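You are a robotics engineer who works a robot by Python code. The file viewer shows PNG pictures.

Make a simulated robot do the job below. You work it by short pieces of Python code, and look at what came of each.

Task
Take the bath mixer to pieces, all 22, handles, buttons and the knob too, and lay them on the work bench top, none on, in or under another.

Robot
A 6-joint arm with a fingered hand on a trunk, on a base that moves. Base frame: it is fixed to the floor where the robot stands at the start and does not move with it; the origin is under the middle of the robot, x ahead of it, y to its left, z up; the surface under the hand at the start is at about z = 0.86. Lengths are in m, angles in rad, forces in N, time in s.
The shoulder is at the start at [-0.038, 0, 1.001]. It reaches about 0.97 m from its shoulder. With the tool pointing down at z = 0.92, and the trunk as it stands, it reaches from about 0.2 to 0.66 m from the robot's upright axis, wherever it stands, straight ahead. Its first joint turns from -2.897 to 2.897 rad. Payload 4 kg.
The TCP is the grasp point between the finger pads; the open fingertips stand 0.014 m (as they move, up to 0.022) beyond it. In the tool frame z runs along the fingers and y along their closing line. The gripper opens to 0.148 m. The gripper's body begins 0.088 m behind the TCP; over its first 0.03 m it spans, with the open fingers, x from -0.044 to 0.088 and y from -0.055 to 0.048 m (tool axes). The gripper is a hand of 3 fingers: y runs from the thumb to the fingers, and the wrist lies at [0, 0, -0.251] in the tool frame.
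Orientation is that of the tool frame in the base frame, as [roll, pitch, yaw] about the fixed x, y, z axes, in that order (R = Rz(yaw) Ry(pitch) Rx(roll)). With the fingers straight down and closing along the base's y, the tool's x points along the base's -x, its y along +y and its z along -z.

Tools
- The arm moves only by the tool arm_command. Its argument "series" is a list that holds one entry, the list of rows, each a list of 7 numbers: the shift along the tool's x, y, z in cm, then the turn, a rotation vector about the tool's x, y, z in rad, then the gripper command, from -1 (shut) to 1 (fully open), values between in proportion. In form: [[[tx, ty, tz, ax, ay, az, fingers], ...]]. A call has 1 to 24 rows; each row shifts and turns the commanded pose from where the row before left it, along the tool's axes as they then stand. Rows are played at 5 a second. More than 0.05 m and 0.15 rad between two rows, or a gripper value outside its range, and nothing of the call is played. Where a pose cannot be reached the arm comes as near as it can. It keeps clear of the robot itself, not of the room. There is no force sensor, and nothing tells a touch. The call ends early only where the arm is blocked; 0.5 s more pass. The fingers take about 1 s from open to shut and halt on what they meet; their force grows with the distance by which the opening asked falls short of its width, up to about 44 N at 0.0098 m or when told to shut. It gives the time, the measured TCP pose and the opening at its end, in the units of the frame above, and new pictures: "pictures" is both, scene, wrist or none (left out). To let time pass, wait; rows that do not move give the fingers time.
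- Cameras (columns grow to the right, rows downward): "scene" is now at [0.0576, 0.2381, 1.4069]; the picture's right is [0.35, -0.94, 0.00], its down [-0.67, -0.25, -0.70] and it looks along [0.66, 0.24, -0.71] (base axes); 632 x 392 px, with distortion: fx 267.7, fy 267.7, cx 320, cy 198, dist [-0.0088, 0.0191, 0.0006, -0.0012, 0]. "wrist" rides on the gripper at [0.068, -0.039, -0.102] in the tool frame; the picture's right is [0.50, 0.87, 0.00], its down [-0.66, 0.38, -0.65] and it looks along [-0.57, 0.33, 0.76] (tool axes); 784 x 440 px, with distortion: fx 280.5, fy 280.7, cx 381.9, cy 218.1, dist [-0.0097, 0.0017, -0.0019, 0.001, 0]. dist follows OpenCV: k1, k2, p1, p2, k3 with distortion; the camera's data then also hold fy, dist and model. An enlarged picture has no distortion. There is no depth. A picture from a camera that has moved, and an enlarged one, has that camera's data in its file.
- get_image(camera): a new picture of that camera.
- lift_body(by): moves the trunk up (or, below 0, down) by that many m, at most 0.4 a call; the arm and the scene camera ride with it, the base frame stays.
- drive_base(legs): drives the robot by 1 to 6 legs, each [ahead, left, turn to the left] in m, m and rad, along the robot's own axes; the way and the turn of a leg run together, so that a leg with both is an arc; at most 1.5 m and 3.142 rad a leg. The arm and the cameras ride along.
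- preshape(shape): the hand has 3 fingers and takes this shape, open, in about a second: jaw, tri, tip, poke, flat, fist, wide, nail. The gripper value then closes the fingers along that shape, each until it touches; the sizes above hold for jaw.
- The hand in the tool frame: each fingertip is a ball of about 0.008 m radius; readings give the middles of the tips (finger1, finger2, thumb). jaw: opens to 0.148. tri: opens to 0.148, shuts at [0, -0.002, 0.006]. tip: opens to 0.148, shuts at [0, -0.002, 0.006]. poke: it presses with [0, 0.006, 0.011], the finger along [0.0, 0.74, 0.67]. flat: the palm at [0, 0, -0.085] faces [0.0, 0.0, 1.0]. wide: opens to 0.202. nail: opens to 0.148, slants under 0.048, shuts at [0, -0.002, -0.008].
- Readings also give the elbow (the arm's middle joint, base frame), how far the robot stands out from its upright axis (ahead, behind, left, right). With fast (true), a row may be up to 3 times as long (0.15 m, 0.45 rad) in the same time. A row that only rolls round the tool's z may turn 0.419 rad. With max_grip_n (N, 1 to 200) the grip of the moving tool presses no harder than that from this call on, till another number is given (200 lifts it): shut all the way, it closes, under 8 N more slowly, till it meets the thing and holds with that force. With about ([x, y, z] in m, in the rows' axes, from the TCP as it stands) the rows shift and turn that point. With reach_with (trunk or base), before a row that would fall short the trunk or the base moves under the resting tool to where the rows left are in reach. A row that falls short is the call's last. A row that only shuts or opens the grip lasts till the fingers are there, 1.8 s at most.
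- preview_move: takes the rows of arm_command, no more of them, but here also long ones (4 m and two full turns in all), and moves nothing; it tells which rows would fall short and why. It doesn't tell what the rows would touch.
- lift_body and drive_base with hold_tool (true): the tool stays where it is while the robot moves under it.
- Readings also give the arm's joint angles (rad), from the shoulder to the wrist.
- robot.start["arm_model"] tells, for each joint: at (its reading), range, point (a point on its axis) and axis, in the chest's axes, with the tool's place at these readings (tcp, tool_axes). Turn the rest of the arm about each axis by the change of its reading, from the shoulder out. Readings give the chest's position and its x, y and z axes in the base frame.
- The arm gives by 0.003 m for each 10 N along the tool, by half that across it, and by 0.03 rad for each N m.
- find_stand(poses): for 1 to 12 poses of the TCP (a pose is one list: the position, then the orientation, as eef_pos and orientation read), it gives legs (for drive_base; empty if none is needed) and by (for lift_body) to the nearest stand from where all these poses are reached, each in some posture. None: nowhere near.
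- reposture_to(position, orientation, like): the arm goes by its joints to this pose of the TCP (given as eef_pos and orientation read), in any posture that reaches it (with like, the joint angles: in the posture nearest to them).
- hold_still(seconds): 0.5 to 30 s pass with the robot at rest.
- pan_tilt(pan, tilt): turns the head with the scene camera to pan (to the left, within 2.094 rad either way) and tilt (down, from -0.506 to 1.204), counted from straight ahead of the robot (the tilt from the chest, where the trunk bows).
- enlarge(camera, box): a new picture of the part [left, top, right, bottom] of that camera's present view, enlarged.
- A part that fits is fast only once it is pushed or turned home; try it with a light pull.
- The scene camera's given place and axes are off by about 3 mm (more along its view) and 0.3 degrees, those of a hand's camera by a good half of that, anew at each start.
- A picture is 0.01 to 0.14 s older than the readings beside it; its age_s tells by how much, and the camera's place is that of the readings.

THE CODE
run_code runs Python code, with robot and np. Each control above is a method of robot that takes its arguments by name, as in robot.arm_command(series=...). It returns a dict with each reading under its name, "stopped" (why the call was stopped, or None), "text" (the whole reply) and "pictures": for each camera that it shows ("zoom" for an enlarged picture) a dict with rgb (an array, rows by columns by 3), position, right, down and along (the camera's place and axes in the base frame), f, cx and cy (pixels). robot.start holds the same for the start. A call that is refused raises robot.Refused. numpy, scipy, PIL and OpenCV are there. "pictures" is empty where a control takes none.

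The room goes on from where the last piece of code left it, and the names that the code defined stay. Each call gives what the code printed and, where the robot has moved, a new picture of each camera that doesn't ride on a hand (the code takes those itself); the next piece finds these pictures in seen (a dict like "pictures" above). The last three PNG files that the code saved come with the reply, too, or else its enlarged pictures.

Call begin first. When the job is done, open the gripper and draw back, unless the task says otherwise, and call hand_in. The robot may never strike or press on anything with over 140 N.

Request:
begin()

```text
The code runs in /workdir/runs/start0.
time: 0.0
eef_pos: [0.4574, -0.0318, 1.1465]
orientation: [3.141, -0.001, -3.14]
gripper_width: 0.1479
shape: jaw
fingertips: [[0.071, 0.0407, 0.0057], [-0.0712, 0.0406, 0.0065], [0.0001, -0.0825, 0.0055]]
joint angles: [0.077, 0.117, 0.0, 1.216, 0.016, 1.611, -1.646]
elbow: [0.1139, -0.006, 1.3433]
trunk travel left (down, up): [-0.15, 0.167]
robot x, y, heading: [0.0029, 0.0004, 0.004]
stands out: [0.54, 0.316, 0.363, 0.26]
chest position: [-0.0678, 0.0005, 1.0055]
chest axes: [[0.9806, 0.0, -0.196], [0.0, 1.0, 0.0], [0.196, 0.0, 0.9806]]
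head pan, tilt: [0.356, 0.796]
at 0 s; pictures: scene
```

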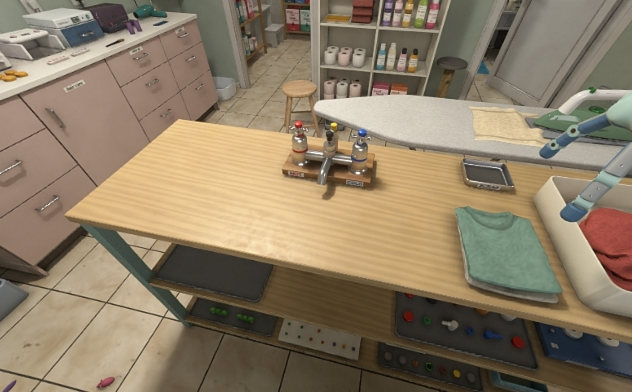

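```python
import json
s=robot.start
for k,v in s.items():
    if k not in('pictures',): print(k, v)
p=s['pictures']['scene']
print({k:v for k,v in p.items() if k!='rgb'})
r=robot.enlarge(camera='scene',box=[270,105,390,200])
r2=robot.get_image(camera='wrist')
from PIL import Image
Image.fromarray(r['pictures']['zoom']['rgb']).save('a.png')
Image.fromarray(r2['pictures']['wrist']['rgb']).save('b.png')
print({k:v for k,v in r['pictures']['zoom'].items() if k!='rgb'})
print({k:v for k,v in r2['pictures']['wrist'].items() if k!='rgb'})
```

```text
stopped None
text time: 0.0
eef_pos: [0.4574, -0.0318, 1.1465]
orientation: [3.141, -0.001, -3.14]
gripper_width: 0.1479
shape: jaw
fingertips: [[0.071, 0.0407, 0.0057], [-0.0712, 0.0406, 0.0065], [0.0001, -0.0825, 0.0055]]
joint angles: [0.077, 0.117, 0.0, 1.216, 0.016, 1.611, -1.646]
elbow: [0.1139, -0.006, 1.3433]
trunk travel left (down, up): [-0.15, 0.167]
robot x, y, heading: [0.0029, 0.0004, 0.004]
stands out: [0.54, 0.316, 0.363, 0.26]
chest position: [-0.0678, 0.0005, 1.0055]
chest axes: [[0.9806, 0.0, -0.196], [0.0, 1.0, 0.0], [0.196, 0.0, 0.9806]]
head pan, tilt: [0.356, 0.796]
time 0.0
eef_pos [0.4574, -0.0318, 1.1465]
orientation [3.141, -0.001, -3.14]
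gripper_width 0.1479
shape jaw
fingertips [[0.071, 0.0407, 0.0057], [-0.0712, 0.0406, 0.0065], [0.0001, -0.0825, 0.0055]]
joint angles [0.077, 0.117, 0.0, 1.216, 0.016, 1.611, -1.646]
elbow [0.1139, -0.006, 1.3433]
trunk travel left (down, up) [-0.15, 0.167]
robot x, y, heading [0.0029, 0.0004, 0.004]
stands out [0.54, 0.316, 0.363, 0.26]
chest position [-0.0678, 0.0005, 1.0055]
chest axes [[0.9806, 0.0, -0.196], [0.0, 1.0, 0.0], [0.196, 0.0, 0.9806]]
head pan, tilt [0.356, 0.796]
arm_model {'at': [0.07732, 0.11781, 0.0, 1.21597, 0.01518, 1.61076, -1.64602], 'range': [[-2.86234, 2.86234], [-1.46608, 2.05949], [0.0, 0.0], [0.03491, 2.56563], [-2.86234, 2.86234], [-2.00713, 2.00713], [-3.00197, 3.00197]], 'point': [[0.03, 0.0, -0.1675], [0.03, 0.0, 0.0], [0.0432, -0.001, 0.1115], [0.1115, -0.0063, 0.3673], [0.2098, -0.0139, 0.4303], [0.4376, -0.0316, 0.4854], [0.4513, -0.0315, 0.4168]], 'axis': [[0.0, 0.0, -1.0], [0.0772, 0.997, 0.0], [0.0, 0.0, 0.0], [0.0772, 0.997, 0.0], [0.9691, -0.075, 0.2348], [0.0736, 0.9972, 0.0148], [0.1964, 0.0001, -0.9805]], 'slides': [False, False, False, False, False, False, False], 'tcp': [0.4868, -0.0315, 0.2396], 'tool_axes': [[-0.9805, -0.0001, -0.1964], [-0.0001, 1.0, 0.0001], [0.1964, 0.0001, -0.9805]]}
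{'position': array([0.0576, 0.2381, 1.4069]), 'right': array([ 0.3482, -0.9374,  0.    ]), 'down': array([-0.6701, -0.2489, -0.6993]), 'along': array([ 0.6556,  0.2435, -0.7148]), 'f': 267.7, 'cx': 320.0, 'cy': 198.0, 'fy': 267.7, 'dist': array([-0.0088,  0.0191,  0.0006, -0.0012,  0.    ]), 'model': 'radial', 'age_s': 0.065}
{'position': array([0.0576, 0.2381, 1.4069]), 'right': array([ 0.3482, -0.9374,  0.    ]), 'down': array([-0.6701, -0.2489, -0.6993]), 'along': array([ 0.6556,  0.2435, -0.7148]), 'f': 1094.5, 'cx': 274.6, 'cy': 381.0, 'age_s': 0.065}
{'position': array([ 0.3897, -0.0716,  1.2491]), 'right': array([-4.998e-01,  8.662e-01,  5.000e-04]), 'down': array([0.6557, 0.3779, 0.6536]), 'along': array([ 0.566 ,  0.3269, -0.7568]), 'f': 280.5, 'cx': 381.9, 'cy': 218.1, 'fy': 280.7, 'dist': array([-0.0097,  0.0017, -0.0019,  0.001 ,  0.    ]), 'model': 'radial', 'age_s': 0.065}
at 0 s; pictures: a.png, b.png
```

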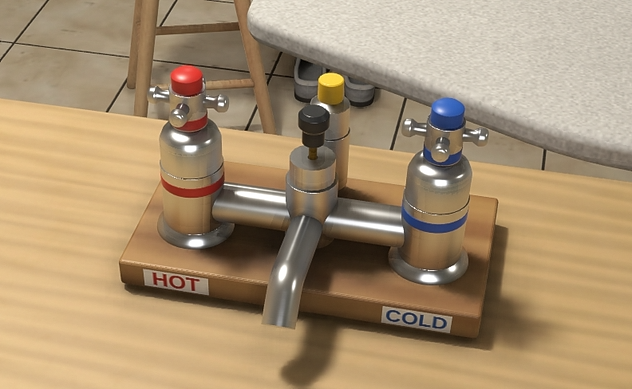

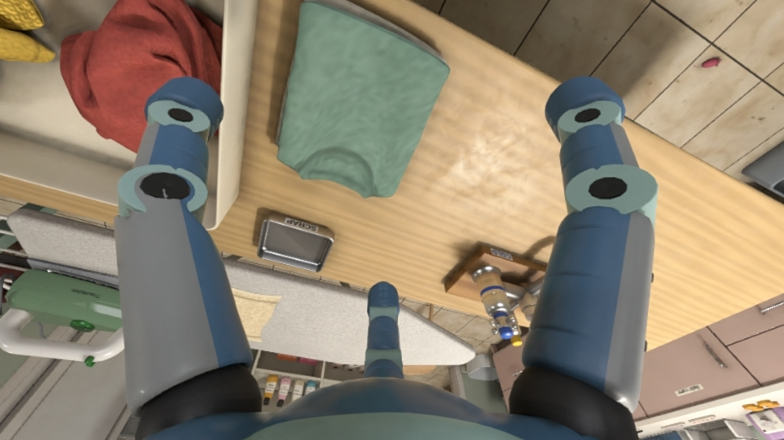

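```python
import cv2, time
from scipy.spatial.transform import Rotation as Rot
from PIL import Image, ImageDraw
np.set_printoptions(precision=4,suppress=True)
def ray(p,u,v):
    f=p['f']; fy=p.get('fy',f)
    if 'dist' in p and p['dist'] is not None:
        K=np.array([[f,0,p['cx']],[0,fy,p['cy']],[0,0,1.]])
        x,y=cv2.undistortPoints(np.array([[[u,v]]],float),K,np.array(p['dist'],float))[0,0]
    else:
        x=(u-p['cx'])/f; y=(v-p['cy'])/fy
    d=np.array(p['along'])+x*np.array(p['right'])+y*np.array(p['down'])
    return np.array(p['position']),d/np.linalg.norm(d)
def onz(p,u,v,z):
    o,d=ray(p,u,v); return o+d*(z-o[2])/d[2]
def proj(p,P):
    q=np.array(P,float)-np.array(p['position'])
    c=np.array([q@p['right'],q@p['down'],q@p['along']])
    f=p['f']; fy=p.get('fy',f)
    K=np.array([[f,0,p['cx']],[0,fy,p['cy']],[0,0,1.]])
    d=np.array(p['dist'],float) if 'dist' in p else np.zeros(5)
    return cv2.projectPoints(c.reshape(1,1,3),np.zeros(3),np.zeros(3),K,d)[0][0,0]
def tri(obs):
    A=np.zeros((3,3));b=np.zeros(3);rs=[]
    for p,u,v in obs:
        o,d=ray(p,u,v);M=np.eye(3)-np.outer(d,d);A+=M;b+=M@o;rs.append((o,M))
    X=np.linalg.solve(A,b)
    return X,[round(float(np.linalg.norm(M@(X-o))),4) for o,M in rs]
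def save(p,name,sc=1):
    im=Image.fromarray(p['rgb'])
    if sc!=1: im=im.resize((int(im.width*sc),int(im.height*sc)),Image.LANCZOS)
    im.save(name)
def zoom(cam,box,name=None,sc=1):
    p=robot.enlarge(camera=cam,box=[int(b) for b in box])['pictures']['zoom']
    if name: save(p,name,sc)
    return p
def img(cam,name=None,sc=1):
    p=robot.get_image(camera=cam)['pictures'][cam]
    if name: save(p,name,sc)
    return p
P0=robot.start['pictures']['scene']; Z0=r['pictures']['zoom']
for uv in [(66,215),(180,120),(320,272),(632,335),(460,155),(632,180),(457,208),(465,280),(560,295),(530,218),(465,160),(515,190)]:
    print(uv,onz(P0,*uv,0.86))
for uv in [(121,285),(479,338)]: print(onz(Z0,*uv,0.86))
z1=zoom('scene',[290,115,375,190],'a.png',1.5)
z2=zoom('scene',[440,140,540,205],'b.png')
z3=zoom('scene',[130,230,632,392],'c.png',1.5)
```

```text
(66, 215) [0.2645 1.0371 0.86  ]
(180, 120) [0.7737 1.1006 0.86  ]
(320, 272) [0.3409 0.3433 0.86  ]
(632, 335) [ 0.4273 -0.2477  0.86  ]
(460, 155) [0.9171 0.0491 0.86  ]
(632, 180) [ 0.9574 -0.4281  0.86  ]
(457, 208) [0.655  0.0559 0.86  ]
(465, 280) [0.4339 0.037  0.86  ]
(560, 295) [ 0.4681 -0.1479  0.86  ]
(530, 218) [ 0.6847 -0.1263  0.86  ]
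(465, 160) [0.8935 0.0333 0.86  ]
(515, 190) [ 0.7908 -0.1034  0.86  ]
[0.6146 0.5703 0.86  ]
[0.6519 0.3003 0.86  ]
at 0 s; pictures: a.png, b.png, c.png
```

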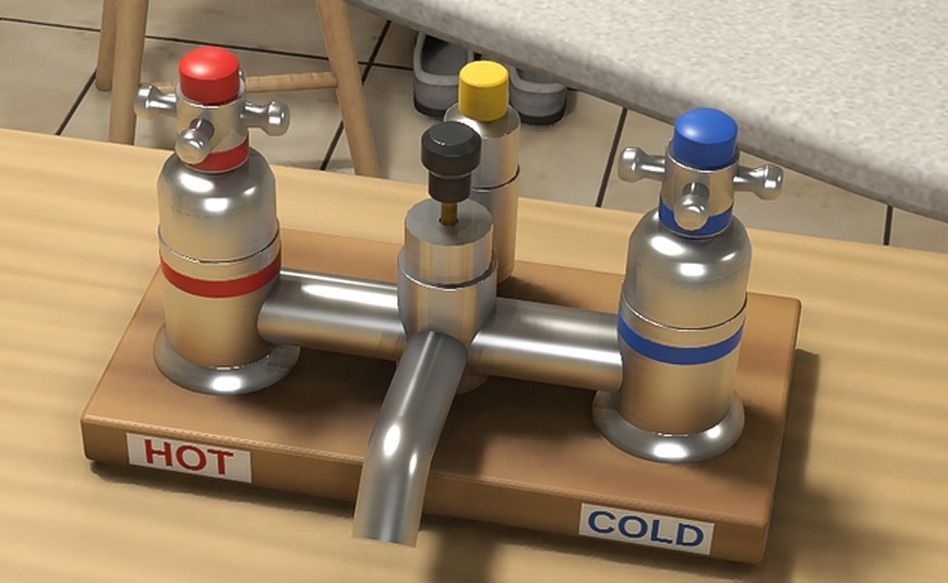

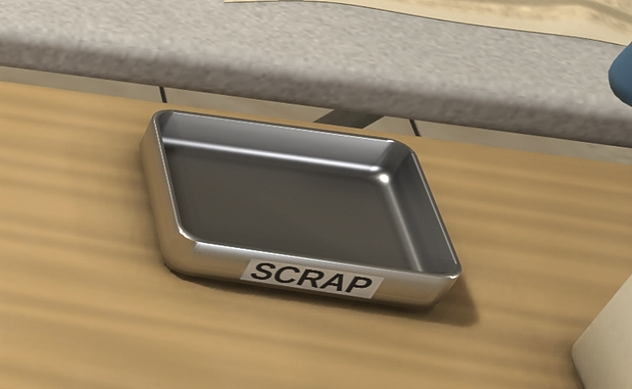

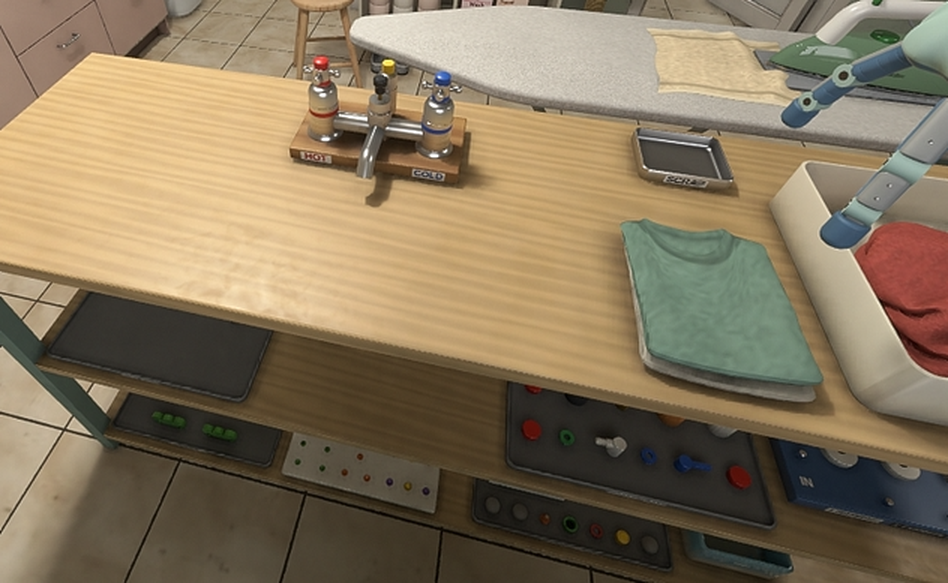

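```python
TH=0.126
U=np.array([np.cos(TH),np.sin(TH),0]);V=np.array([-np.sin(TH),np.cos(TH),0]);Zv=np.array([0,0,1.])
r=robot.drive_base(legs=[[-0.02,0.0,0.122],[0.0,0.35,0]])
print(r['text'])
for P in [[0.69,0.44,1.1],[0.76,0.45,1.12],[0.76,0.45,0.9]]:
    print(robot.find_stand(poses=[P+[np.pi,0,-np.pi+TH]])['text'])
```

```text
time: 4.3
eef_pos: [0.3951, 0.3721, 1.146]
orientation: [-3.141, -0.002, -3.023]
gripper_width: 0.1479
shape: jaw
fingertips: [[0.071, 0.0407, 0.0057], [-0.0712, 0.0406, 0.0065], [0.0001, -0.0825, 0.0055]]
joint angles: [0.077, 0.117, 0.0, 1.216, 0.016, 1.611, -1.646]
elbow: [0.0513, 0.3579, 1.3454]
trunk travel left (down, up): [-0.15, 0.167]
robot x, y, heading: [-0.0662, 0.3522, 0.117]
stands out: [0.54, 0.316, 0.362, 0.26]
chest position: [-0.1284, 0.3413, 1.0065]
chest axes: [[0.9736, 0.1173, -0.196], [-0.1196, 0.9928, 0.0003], [0.1947, 0.0231, 0.9806]]
head pan, tilt: [0.356, 0.796]
legs: [[1.2, 0.225, 0.0]]
by: 0.0
legs: [[1.2, 0.225, 0.0]]
by: 0.0
legs: [[1.2, 0.225, 0.0]]
by: 0.0
at 4 s; pictures: scene
```

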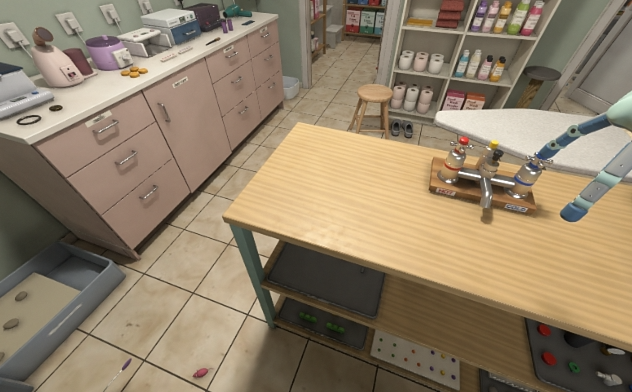

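```python
ST=r
def pose(r=None):
    r=r or ST
    return np.array(r['eef_pos']),Rot.from_euler('xyz',r['orientation'])
def Rdown(yaw,tilt=0):
    # yaw relative to bench; tilt>0 leans the fingers forward (away from the robot)
    return Rot.from_rotvec(-tilt*V)*Rot.from_euler('xyz',[np.pi,0,-np.pi+TH+yaw])
def rel(p0,R0,p1,R1,g=1):
    return list(R0.inv().apply(p1-p0)*100)+list((R0.inv()*R1).as_rotvec())+[g]
p,R=pose()
for P in [[0.55,0.43,1.05],[0.6,0.43,1.05],[0.65,0.43,1.05],[0.7,0.44,1.05],[0.7,0.44,0.9]]:
    print(P,robot.preview_move(series=[[rel(p,R,np.array(P),Rdown(0))]])['text'])
    print(robot.find_stand(poses=[P+[np.pi,0,-np.pi+TH]])['text'])
r=robot.pan_tilt(pan=-0.5,tilt=1.2); save(r['pictures']['scene'],'a.png',1.5)
r=robot.pan_tilt(pan=-0.25,tilt=0.7); ST=r
```

```text
[0.55, 0.43, 1.05] every row is in reach
fingertips at the last pose, as now bent (base frame): [[0.474, 0.463, 1.044], [0.615, 0.481, 1.045], [0.56, 0.35, 1.045]]
legs: [[0.075, 0.0, 0.0]]
by: 0.1
[0.6, 0.43, 1.05] would fall short: row 1 (row 1: the arm is stretched; short by 0.065 m and 0.0 rad; the last pose is in reach with the trunk moved by 0.15 m; with reach_with the robot looks for a place from which the rows are in reach)
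fingertips at the last pose, as now bent (base frame): [[0.524, 0.463, 1.045], [0.665, 0.481, 1.045], [0.61, 0.35, 1.045]]
legs: [[0.075, 0.0, 0.0]]
by: 0.1
[0.65, 0.43, 1.05] would fall short: row 1 (row 1: joint 5 at its end (1 is at the shoulder); short by 0.125 m and 0.0 rad; no clear posture reaches the last pose from here; it does with the base 0.1 m ahead and 0.0 to the left and the trunk moved by 0.15; with reach_with the robot looks for a place from which the rows are in reach)
fingertips at the last pose, as now bent (base frame): [[0.574, 0.463, 1.045], [0.715, 0.481, 1.045], [0.66, 0.35, 1.045]]
legs: [[1.2, 0.225, 0.0]]
by: 0.0
[0.7, 0.44, 1.05] would fall short: row 1 (row 1: joint 5 at its end (1 is at the shoulder); short by 0.183 m and 0.0 rad; no clear posture reaches the last pose from here; it does with the base 0.2 m ahead and 0.0 to the left and the trunk moved by 0.15; with reach_with the robot looks for a place from which the rows are in reach)
fingertips at the last pose, as now bent (base frame): [[0.624, 0.473, 1.045], [0.765, 0.492, 1.045], [0.71, 0.36, 1.045]]
legs: [[1.2, 0.225, 0.0]]
by: 0.0
[0.7, 0.44, 0.9] would fall short: row 1 (row 1: the arm is stretched; short by 0.159 m and 0.0 rad; no clear posture reaches the last pose from here; it does with the base 0.2 m ahead and 0.0 to the left; with reach_with the robot looks for a place from which the rows are in reach)
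fingertips at the last pose, as now bent (base frame): [[0.624, 0.474, 0.895], [0.765, 0.492, 0.895], [0.71, 0.361, 0.895]]
legs: [[1.2, 0.225, 0.0]]
by: 0.0
at 7 s; pictures: scene, a.png
```

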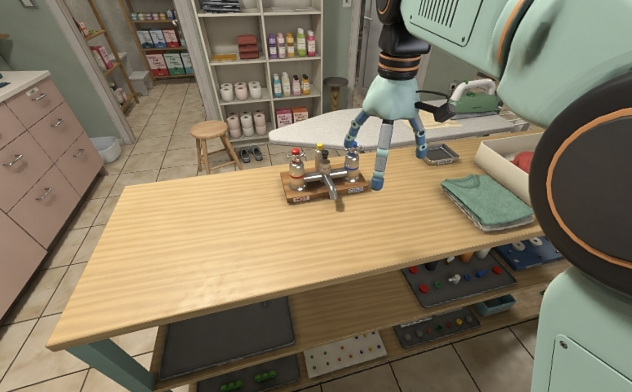

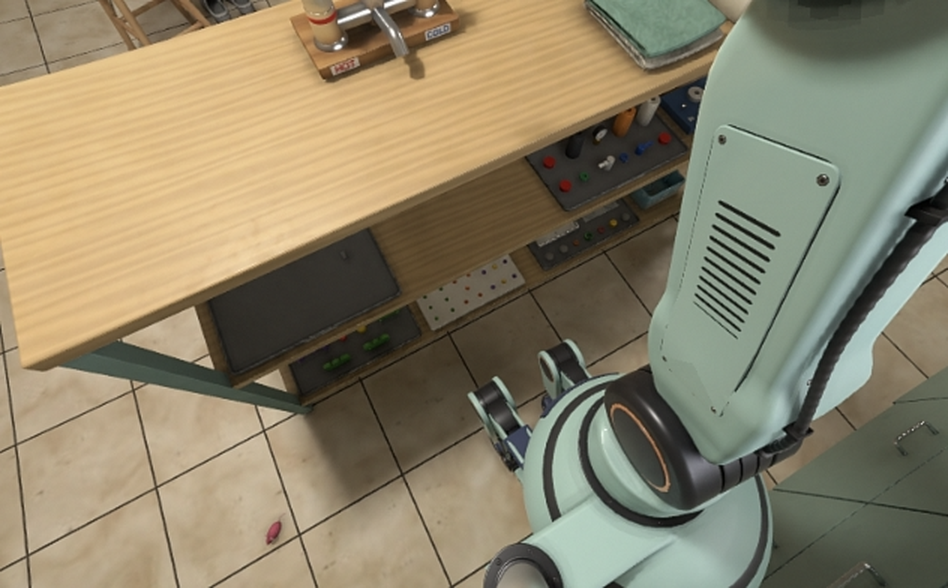

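```python
def B(P):
    P=np.array(P,float); return np.array([P@U,P@V,P[2]])
def W(u,v,z): return u*U+v*V+z*Zv
def brief(r):
    print('t',r['time'],'B',B(r['eef_pos']),'ori',r['orientation'],'w',r['gripper_width'],'stopped',r['stopped'])
GR=1.0
def goto(P,R=None,g=None,step=0.04,astep=0.14,pictures='none',**kw):
    global ST,GR
    p0,R0=pose()
    if R is None: R=R0
    if g is None: g=GR
    P=np.array(P,float)
    rv=(R0.inv()*R).as_rotvec()
    n=max(1,int(np.ceil(max(np.linalg.norm(P-p0)/step,np.linalg.norm(rv)/astep))))
    rows=[];pp,Rp=p0,R0
    for i in range(1,n+1):
        pi=p0+(P-p0)*i/n;Ri=R0*Rot.from_rotvec(rv*i/n)
        rows.append([float(x) for x in rel(pp,Rp,pi,Ri,g)]);pp,Rp=pi,Ri
    for k in range(0,n,24):
        ST=robot.arm_command(series=[rows[k:k+24]],pictures=pictures,**kw)
        if ST['stopped']: print('STOPPED',ST['stopped']);break
    GR=g
    return ST
ST=robot.lift_body(by=0.16); print(ST['text'])
S1=img('scene'); Z1=zoom('scene',[270,130,390,215],'a.png',1.5)
print(list(ST.keys()))
p,R=pose()
r=goto(W(0.12,0.10,1.15),Rdown(-1.0)); print(r['text'])
```

```text
time: 9.7
eef_pos: [0.3917, 0.3741, 1.3052]
orientation: [-3.141, 0.0, -3.023]
gripper_width: 0.1479
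shape: jaw
fingertips: [[0.071, 0.0407, 0.0057], [-0.0712, 0.0406, 0.0065], [0.0001, -0.0825, 0.0055]]
joint angles: [0.072, 0.148, 0.0, 1.342, 0.005, 1.569, -1.642]
elbow: [0.0507, 0.3596, 1.5205]
trunk travel left (down, up): [-0.31, 0.007]
robot x, y, heading: [-0.0663, 0.3524, 0.117]
stands out: [0.537, 0.26, 0.353, 0.26]
chest position: [-0.1049, 0.3449, 1.1642]
chest axes: [[0.9896, 0.1192, -0.0808], [-0.1196, 0.9928, 0.0], [0.0802, 0.0097, 0.9967]]
head pan, tilt: [-0.248, 0.7]
['stopped', 'text', 'time', 'eef_pos', 'orientation', 'gripper_width', 'shape', 'fingertips', 'joint angles', 'elbow', 'trunk travel left (down, up)', 'robot x, y, heading', 'stands out', 'chest position', 'chest axes', 'head pan, tilt', 'pictures']
time: 11.8
eef_pos: [0.1849, 0.1841, 1.1919]
orientation: [3.141, -0.002, 2.529]
gripper_width: 0.1479
shape: jaw
fingertips: [[0.071, 0.0407, 0.0057], [-0.0712, 0.0406, 0.0065], [0.0001, -0.0825, 0.0055]]
joint angles: [0.745, -0.237, 0.0, 2.133, 0.059, 1.189, -1.606]
elbow: [-0.0856, 0.3849, 1.5355]
out of reach, approached as far as the arm can: row 9 (row 9: the arm would meet the robot's body; short by 0.035 m and 0.087 rad)
joints allow a turn about the tool's z of: [4.538, -1.396]
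trunk travel left (down, up): [-0.31, 0.007]
robot x, y, heading: [-0.0662, 0.3524, 0.117]
stands out: [0.316, 0.26, 0.353, 0.269]
chest position: [-0.1023, 0.3462, 1.165]
chest axes: [[0.9895, 0.1192, -0.0824], [-0.1196, 0.9928, 0.0], [0.0818, 0.0099, 0.9966]]
head pan, tilt: [-0.248, 0.7]
at 12 s; pictures: scene, a.png
```

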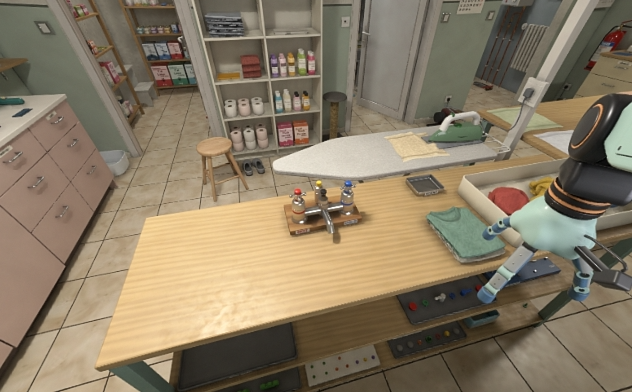

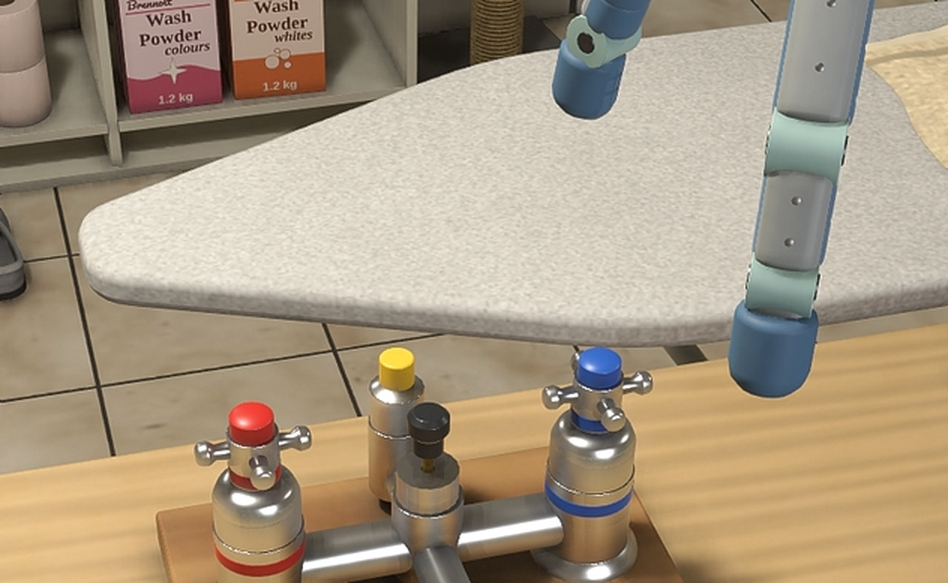

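```python
s=1/1.5
for nm,a,b in [('red',(209,60),(252,413)),('blue',(706,121),(600,359)),('yel',(484,74),(397,358)),('knob',(451,136),(429,414))]:
    X,e=tri([(z1,a[0]*s,a[1]*s),(Z1,b[0]*s,b[1]*s)]);print(nm,X,B(X),e)
S2=seen['scene']
for a,b in [((66,215),(95,366)),((180,120),(146,218))]:
    X,e=tri([(P0,*a),(S2,*b)]);print(B(X),e)
for uv in [(95,366),(300,316),(500,271),(146,218),(400,178)]: print(B(onz(S2,*uv,0.86)))
print(S2['position'],B(S2['position']))
Z2=zoom('scene',[270,170,380,250],'a.png',1.5)
```

```text
red [0.6673 0.5283 1.021 ] [0.7284 0.4403 1.021 ] [0.0007, 0.0007]
blue [0.6886 0.3511 1.0214] [0.7273 0.2618 1.0214] [0.0004, 0.0004]
yel [0.7422 0.4479 0.9911] [0.7926 0.3511 0.9911] [0.0009, 0.0009]
knob [0.678  0.4397 1.0028] [0.7279 0.351  1.0028] [0.0007, 0.0007]
[0.3954 1.0002 0.8571] [0.0009, 0.0009]
[0.919  1.0067 0.8514] [0.0001, 0.0001]
[0.3949 0.9985 0.86  ]
[0.3871 0.5088 0.86  ]
[ 0.3705 -0.1274  0.86  ]
[0.9087 1.0013 0.86  ]
[ 0.9015 -0.0582  0.86  ]
[-0.0344  0.5443  1.5764] [0.0343 0.5443 1.5764]
at 12 s; pictures: a.png
```

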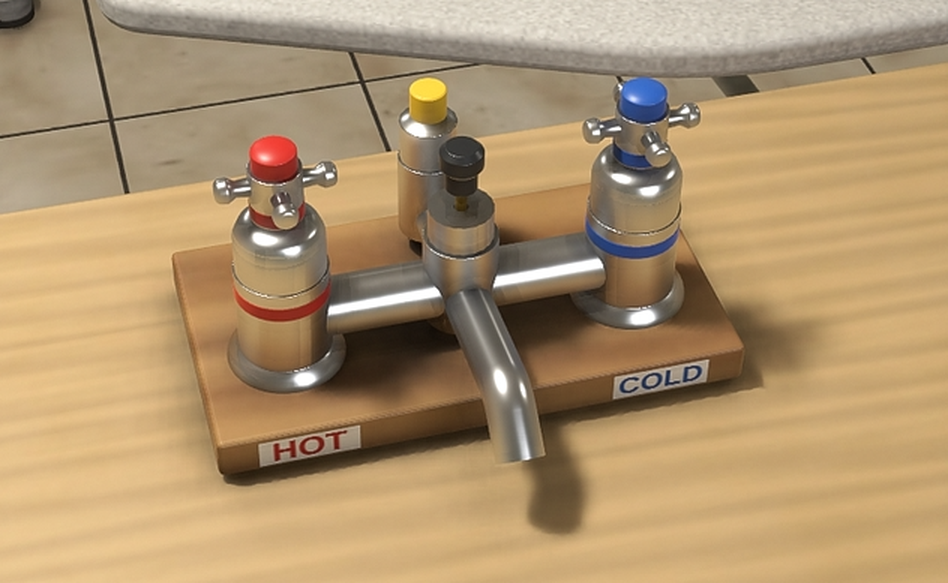

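```python
ST=goto(W(0.30,0.25,1.25),Rdown(0))
r=robot.pan_tilt(pan=-0.3,tilt=1.2); S3=r['pictures']['scene']; save(S3,'a.png',2)
save(P0,'b.png',2)
ST=r
```

```text
at 15 s; pictures: scene, a.png, b.png
```

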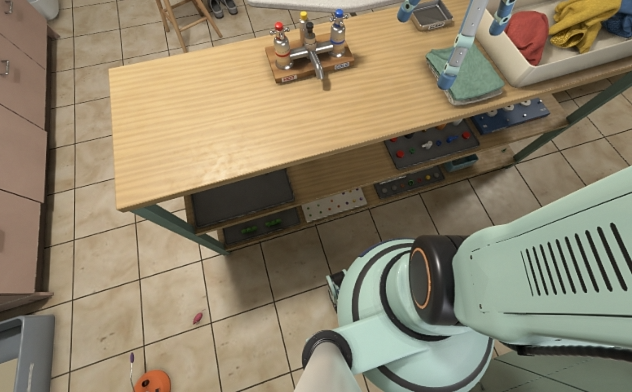

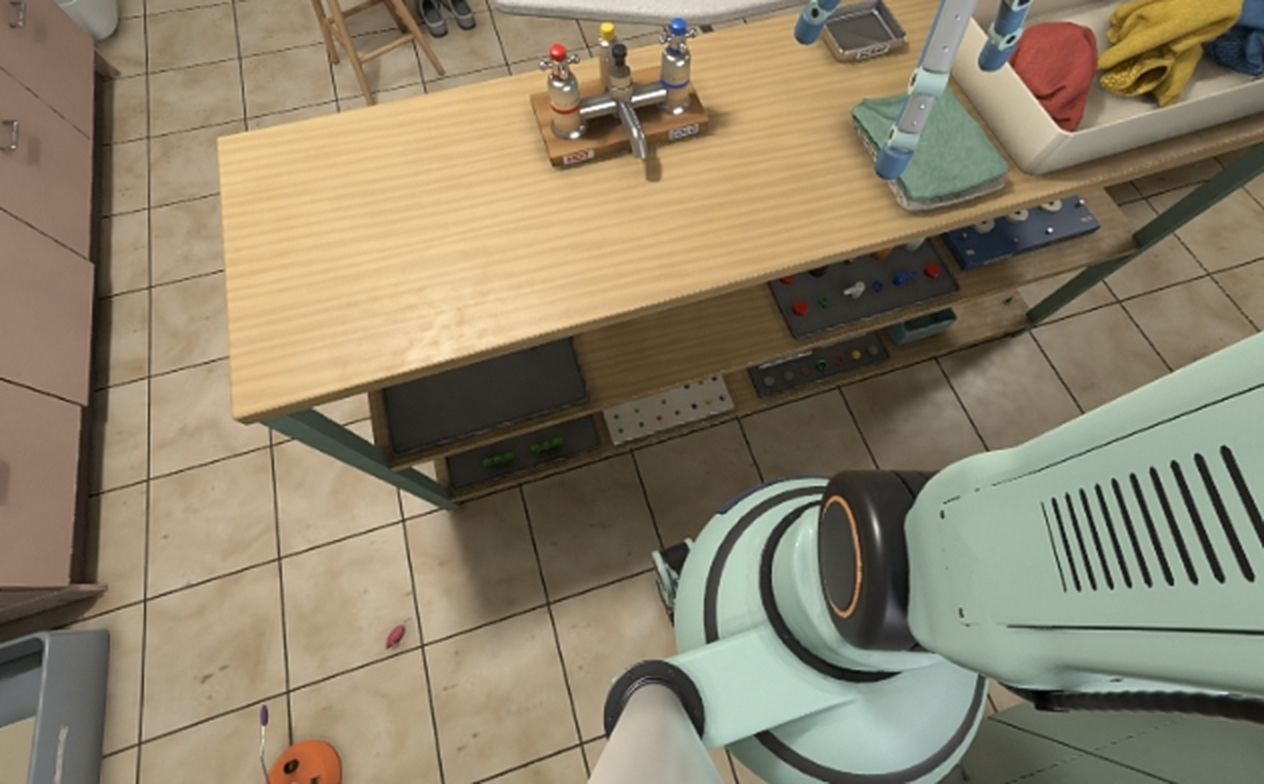

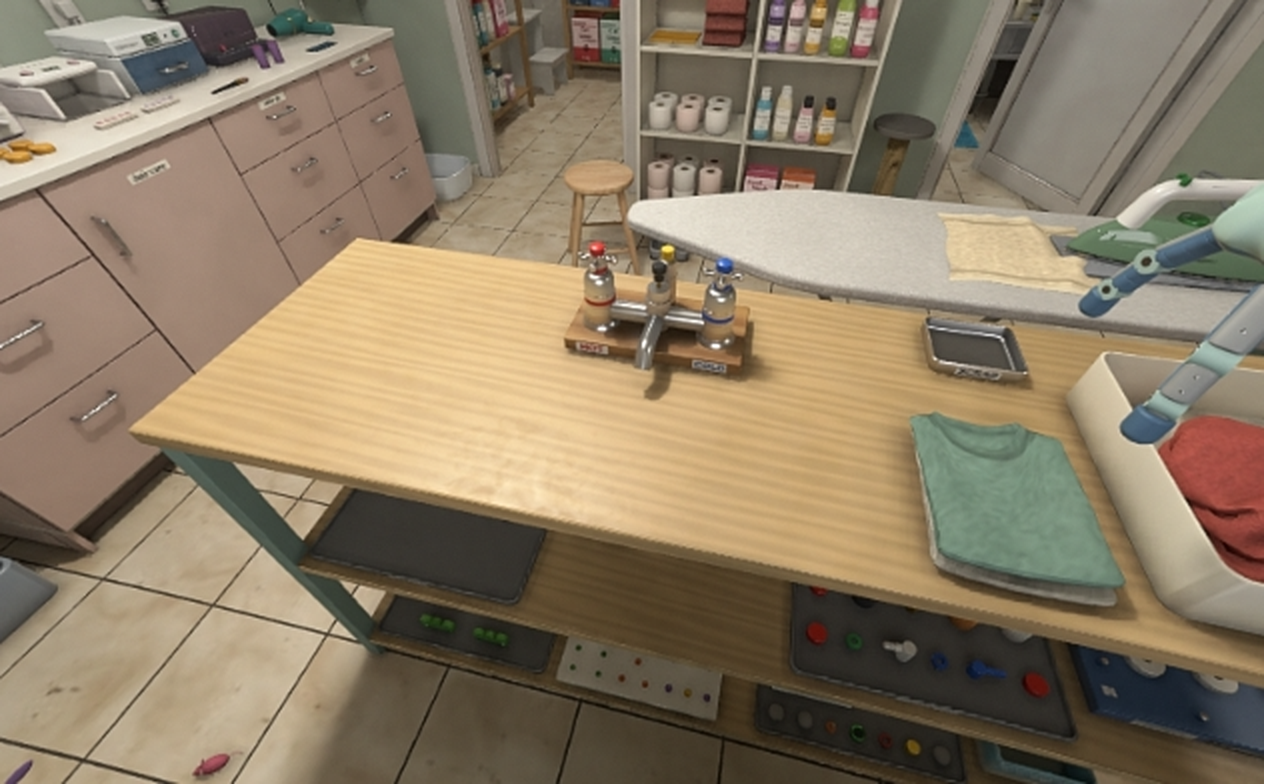

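```python
for nm,a,b in [('foot',(378,653),(456,509)),('shelf1',(301,567),(392,466)),('shelf0',(370,640),(451,496)),('tray1',(519,602),(590,400)),('board0',(717,719),(735,410)),('corner',(131,432),(234,418))]:
    X,e=tri([(P0,a[0]/2,a[1]/2),(S3,b[0]/2,b[1]/2)]);print(nm,B(X),e)
print(ST['text'])
for uv in [(656,552),(690,545)]:
    for z in (0.1,0.3,0.5): print(z,B(onz(S3,uv[0]/2,uv[1]/2,z)))
for z in (0.86,0.95,1.0): print(z,B(onz(S3,770/2,482/2,z)),B(onz(S3,676/2,620/2,z)))
```

```text
foot [0.4022 0.9699 0.0089] [0.0, 0.0]
shelf1 [0.4048 0.9501 0.4718] [0.0027, 0.0027]
shelf0 [0.4022 0.9415 0.1303] [0.0059, 0.0059]
tray1 [0.4263 0.528  0.4753] [0.0033, 0.0033]
board0 [0.4162 0.1381 0.1145] [0.0051, 0.0051]
corner [0.3911 0.9962 0.8587] [0.0007, 0.0007]
time: 15.0
eef_pos: [0.2658, 0.2856, 1.2502]
orientation: [-3.14, 0.005, -3.014]
gripper_width: 0.1479
shape: jaw
fingertips: [[0.071, 0.0407, 0.0057], [-0.0712, 0.0406, 0.0065], [0.0001, -0.0825, 0.0055]]
joint angles: [0.333, -0.185, 0.0, 1.895, 0.028, 1.347, -1.916]
elbow: [-0.0765, 0.3591, 1.5411]
trunk travel left (down, up): [-0.31, 0.007]
robot x, y, heading: [-0.0662, 0.3524, 0.117]
stands out: [0.402, 0.26, 0.345, 0.26]
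chest position: [-0.1025, 0.3462, 1.165]
chest axes: [[0.9895, 0.1191, -0.0822], [-0.1196, 0.9928, 0.0], [0.0817, 0.0098, 0.9966]]
head pan, tilt: [-0.302, 1.201]
0.1 [0.112  0.4712 0.1   ]
0.3 [0.0971 0.482  0.3   ]
0.5 [0.0823 0.4927 0.5   ]
0.1 [0.1018 0.3813 0.1   ]
0.3 [0.0884 0.4045 0.3   ]
0.5 [0.0749 0.4278 0.5   ]
0.86 [0.0935 0.3455 0.86  ] [-0.0246  0.5137  0.86  ]
0.95 [0.0818 0.3723 0.95  ] [-0.0207  0.5183  0.95  ]
1.0 [0.0753 0.3873 1.    ] [-0.0185  0.5209  1.    ]
at 15 s; pictures: none, as the robot has not moved
```

```python
ST=goto(W(0.22,0.08,1.28),Rdown(-0.6))
ST=goto(W(0.05,-0.02,1.28),Rdown(-1.2)); print(ST['text'])
ST=goto(W(0.22,0.08,1.28),Rdown(-0.6))
ST=goto(W(0.34,0.25,1.25),Rdown(0))
ST=robot.pan_tilt(pan=-0.28,tilt=0.8)
```

```text
time: 18.0
eef_pos: [0.0502, -0.0116, 1.2792]
orientation: [-3.138, 0.005, 2.061]
gripper_width: 0.1479
shape: jaw
fingertips: [[0.071, 0.0407, 0.0057], [-0.0712, 0.0406, 0.0065], [0.0001, -0.0825, 0.0055]]
joint angles: [1.44, -0.026, 0.0, 1.714, 0.08, 1.438, -1.82]
elbow: [-0.0354, 0.3239, 1.5356]
joints allow a turn about the tool's z of: [4.712, -1.047]
trunk travel left (down, up): [-0.31, 0.007]
robot x, y, heading: [-0.0662, 0.3524, 0.117]
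stands out: [0.26, 0.26, 0.345, 0.437]
chest position: [-0.1023, 0.3465, 1.165]
chest axes: [[0.9895, 0.1191, -0.0824], [-0.1196, 0.9928, -0.0003], [0.0818, 0.0101, 0.9966]]
head pan, tilt: [-0.302, 1.201]
at 22 s; pictures: scene
```

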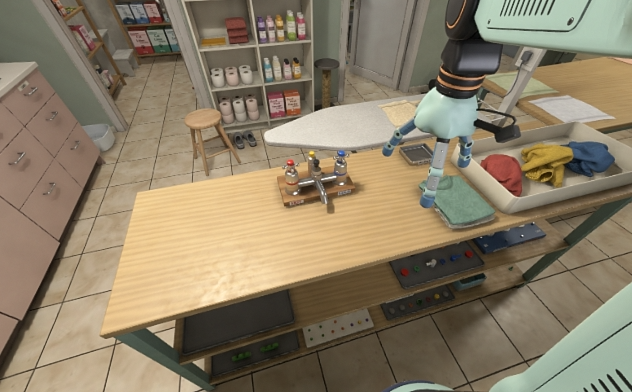

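```python
ST=robot.drive_base(legs=[[0.10,0,0]]); print(ST['text']); print(B(ST['robot x, y, heading']))
```

```text
time: 24.1
eef_pos: [0.4057, 0.3008, 1.2511]
orientation: [3.139, 0.002, -3.018]
gripper_width: 0.1479
shape: jaw
fingertips: [[0.071, 0.0407, 0.0057], [-0.0712, 0.0406, 0.0065], [0.0001, -0.0825, 0.0055]]
joint angles: [0.304, -0.079, 0.0, 1.784, 0.03, 1.358, -1.883]
elbow: [0.0635, 0.3641, 1.538]
trunk travel left (down, up): [-0.309, 0.008]
robot x, y, heading: [0.0373, 0.3631, 0.115]
stands out: [0.442, 0.26, 0.353, 0.26]
chest position: [-0.0051, 0.3581, 1.1644]
chest axes: [[0.9896, 0.1182, -0.0819], [-0.1186, 0.9929, 0.0], [0.0814, 0.0097, 0.9966]]
head pan, tilt: [-0.278, 0.801]
[0.0826 0.3555 0.115 ]
at 24 s; pictures: scene
```

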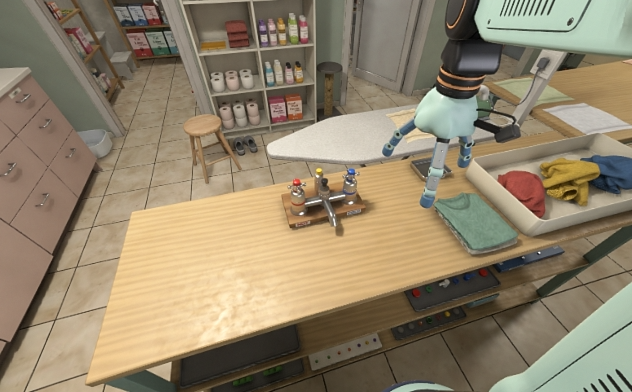

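```python
ST=robot.drive_base(legs=[[0.025,0,0]]); print(ST['stopped'],B(ST['robot x, y, heading']),ST['chest position'])
p,R=pose()
for P in [(0.728,0.44,1.01),(0.728,0.44,1.10),(0.728,0.44,1.15),(0.728,0.44,0.92),(0.7926,0.351,0.98),(0.7926,0.351,1.06),(0.7926,0.351,0.92),(0.45,0.35,0.87),(0.6,0.75,0.87),(0.6,0.05,0.87)]:
    print(P,robot.preview_move(series=[[rel(p,R,W(*P),Rdown(0))]])['text'].split('\n')[0])
```

```text
None [0.1066 0.3548 0.115 ] [0.0221, 0.3603, 1.1653]
(0.728, 0.44, 1.01) every row is in reach
(0.728, 0.44, 1.1) every row is in reach
(0.728, 0.44, 1.15) every row is in reach
(0.728, 0.44, 0.92) every row is in reach
(0.7926, 0.351, 0.98) every row is in reach
(0.7926, 0.351, 1.06) every row is in reach
(0.7926, 0.351, 0.92) every row is in reach
(0.45, 0.35, 0.87) every row is in reach
(0.6, 0.75, 0.87) every row is in reach
(0.6, 0.05, 0.87) every row is in reach
at 25 s; pictures: scene
```

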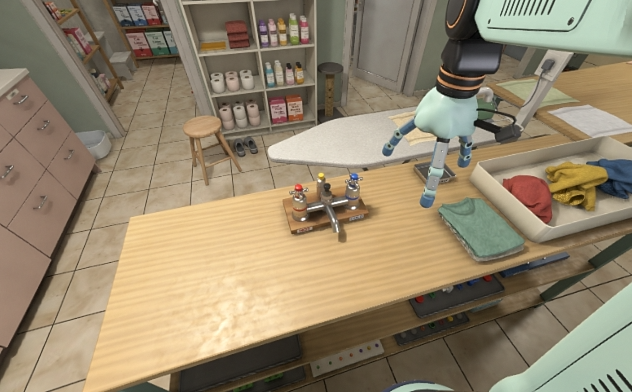

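```python
def grip(g,n=1,**kw):
    global ST,GR
    ST=robot.arm_command(series=[[[0,0,0,0,0,0,float(g)]]*n],**kw); GR=g
    return ST
ST=goto(W(0.52,0.35,1.12),Rdown(0))
ims=[]
for sh in ['tri','tip','nail','jaw']:
    ST=robot.preshape(shape=sh); print(sh)
    for g in [0,-0.4,-0.6,-0.8,-1]:
        r=grip(g); print(g,r['gripper_width'],r['fingertips'])
        if g==-0.6:
            w=img('wrist'); ims.append(w['rgb'])
Image.fromarray(np.vstack([np.hstack(ims[:2]),np.hstack(ims[2:])])).save('a.png')
```

```text
tri
0 0.0615 [[0.0259, 0.015, 0.0033], [-0.0262, 0.0144, 0.0024], [-0.0001, -0.0401, 0.0051]]
-0.4 0.0453 [[0.0252, 0.0143, 0.0054], [-0.0245, 0.0149, 0.0049], [0.0001, -0.0299, 0.0051]]
-0.6 0.0302 [[0.0188, 0.0104, 0.0061], [-0.02, 0.0111, 0.0065], [0.0003, -0.0228, 0.0058]]
-0.8 0.0149 [[0.0108, 0.0056, 0.0046], [-0.0113, 0.0052, 0.0051], [0.0002, -0.0136, 0.0045]]
-1 0.0 [[0.0046, 0.0036, 0.0057], [-0.0059, 0.0029, 0.0056], [0.0, -0.0057, 0.0062]]
tip
0 0.0742 [[0.0374, 0.0217, 0.0041], [-0.0385, 0.0226, 0.0066], [0.0003, -0.0449, 0.0066]]
-0.4 0.0443 [[0.0257, 0.0156, 0.0046], [-0.0257, 0.0141, 0.0055], [-0.0002, -0.0298, 0.0058]]
-0.6 0.0295 [[0.0183, 0.0112, 0.0051], [-0.0178, 0.0111, 0.0055], [0.0001, -0.0206, 0.0045]]
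-0.8 0.0154 [[0.014, 0.0079, 0.0054], [-0.0131, 0.0073, 0.0057], [0.0002, -0.0153, 0.0053]]
-1 0.0002 [[0.0051, 0.0032, 0.0056], [-0.0047, 0.0028, 0.0055], [0.0, -0.0065, 0.0058]]
nail
0 0.0735 [[0.0381, 0.0217, 0.0058], [-0.0393, 0.0218, 0.0057], [0.0002, -0.0455, 0.0058]]
-0.4 0.0461 [[0.0247, 0.0144, -0.008], [-0.0249, 0.0154, -0.0069], [0.0001, -0.031, -0.0074]]
-0.6 0.0294 [[0.0203, 0.0114, -0.0077], [-0.0195, 0.0112, -0.0075], [0.0, -0.0228, -0.0084]]
-0.8 0.0145 [[0.0121, 0.0074, -0.0089], [-0.0124, 0.0074, -0.0091], [-0.0001, -0.0139, -0.0093]]
-1 0.0002 [[0.0047, 0.0041, -0.0084], [-0.0057, 0.0039, -0.0087], [0.0, -0.0048, -0.0085]]
jaw
0 0.0735 [[0.0391, 0.0228, 0.0058], [-0.0397, 0.0219, 0.006], [-0.0001, -0.0448, 0.0065]]
-0.4 0.0436 [[0.0246, 0.0144, 0.0063], [-0.0256, 0.0134, 0.0063], [0.0, -0.0299, 0.0062]]
-0.6 0.0299 [[0.0189, 0.0117, 0.0057], [-0.0203, 0.0111, 0.0071], [0.0006, -0.0216, 0.0057]]
-0.8 0.0138 [[0.0112, 0.0076, 0.0044], [-0.0123, 0.0062, 0.0047], [-0.0004, -0.0137, 0.0064]]
-1 0.0 [[0.0048, 0.0044, 0.0047], [-0.005, 0.004, 0.0052], [-0.0003, -0.0052, 0.0066]]
at 57 s; pictures: scene, a.png
```

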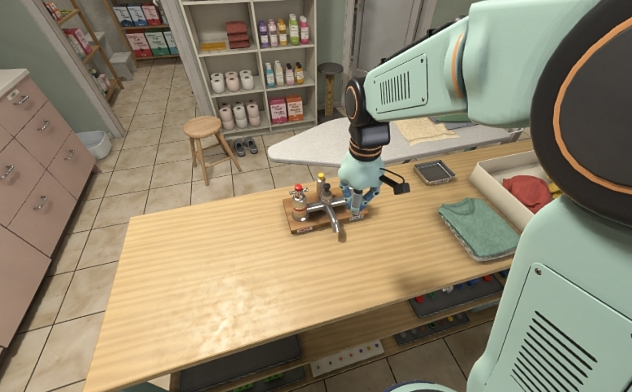

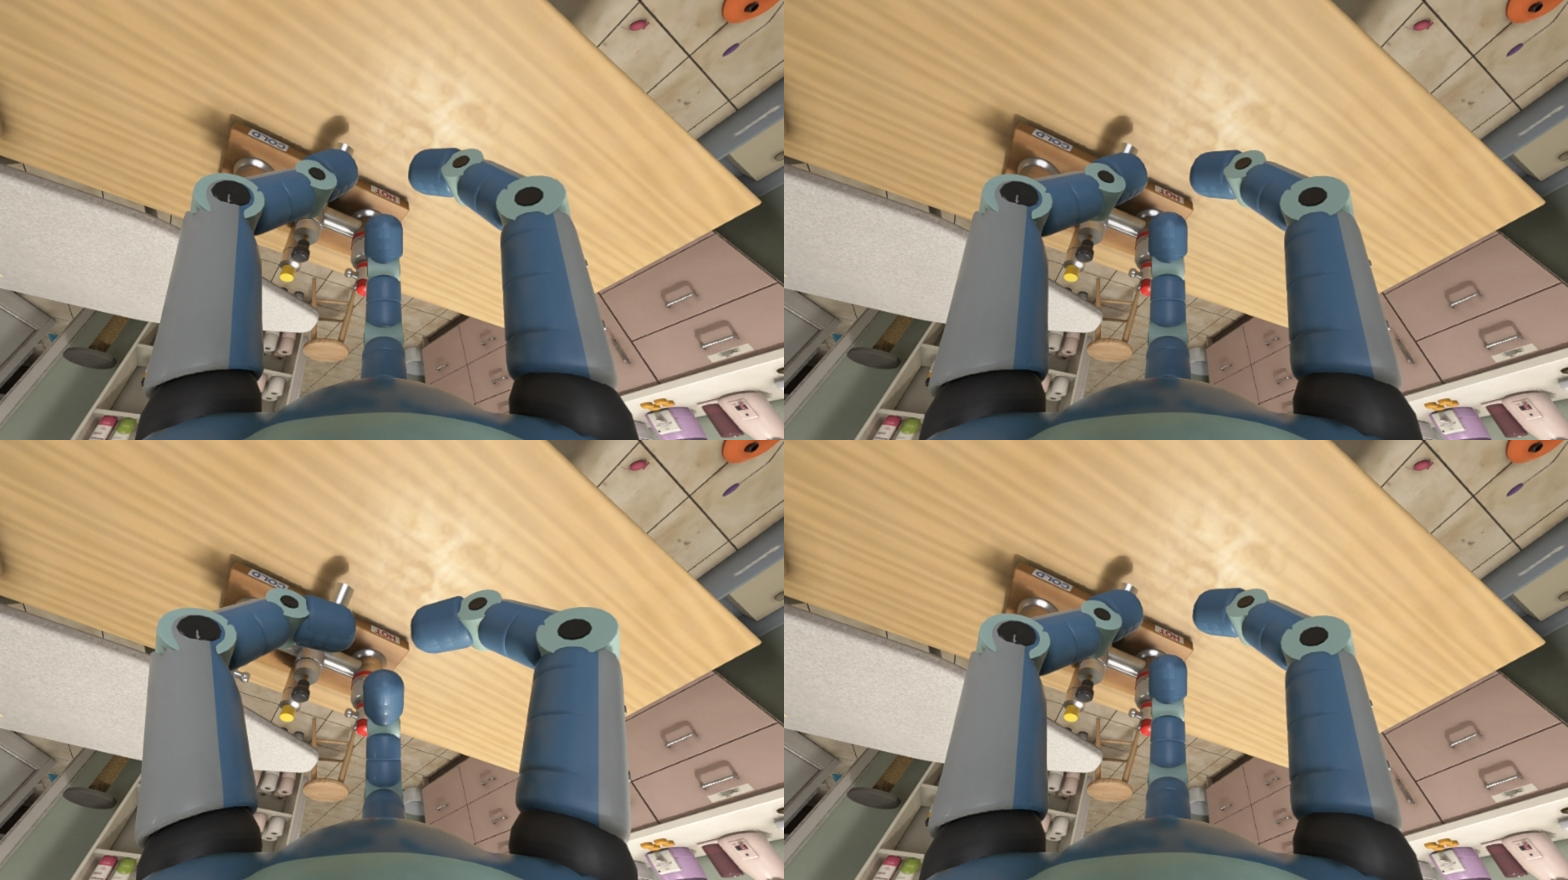

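```python
grip(1)
VW=[]
for i,(yaw,P) in enumerate([(1.047,(0.745,0.25,1.10)),(-0.524,(0.70,0.35,1.08)),(-2.094,(0.745,0.45,1.10))]):
    goto(W(*P),Rdown(yaw)); brief(ST)
    w=img('wrist'); VW.append(w)
    c=proj(w,W(0.745,0.35,0.96))
    z=zoom('wrist',[c[0]-190,max(0,c[1]-130),c[0]+190,min(440,c[1]+110)],'abc'[i]+'.png',1.6); VW.append(z)
```

```text
t 60.8 B [0.747  0.2524 1.1002] ori [3.141, 0.001, -1.964] w 0.1469 stopped None
t 63.6 B [0.6989 0.3496 1.0798] ori [-3.135, 0.004, 2.744] w 0.1469 stopped None
t 66.5 B [0.7441 0.449  1.0997] ori [-3.138, 0.002, 1.172] w 0.1469 stopped None
at 66 s; pictures: scene, a.png, b.png, c.png
```

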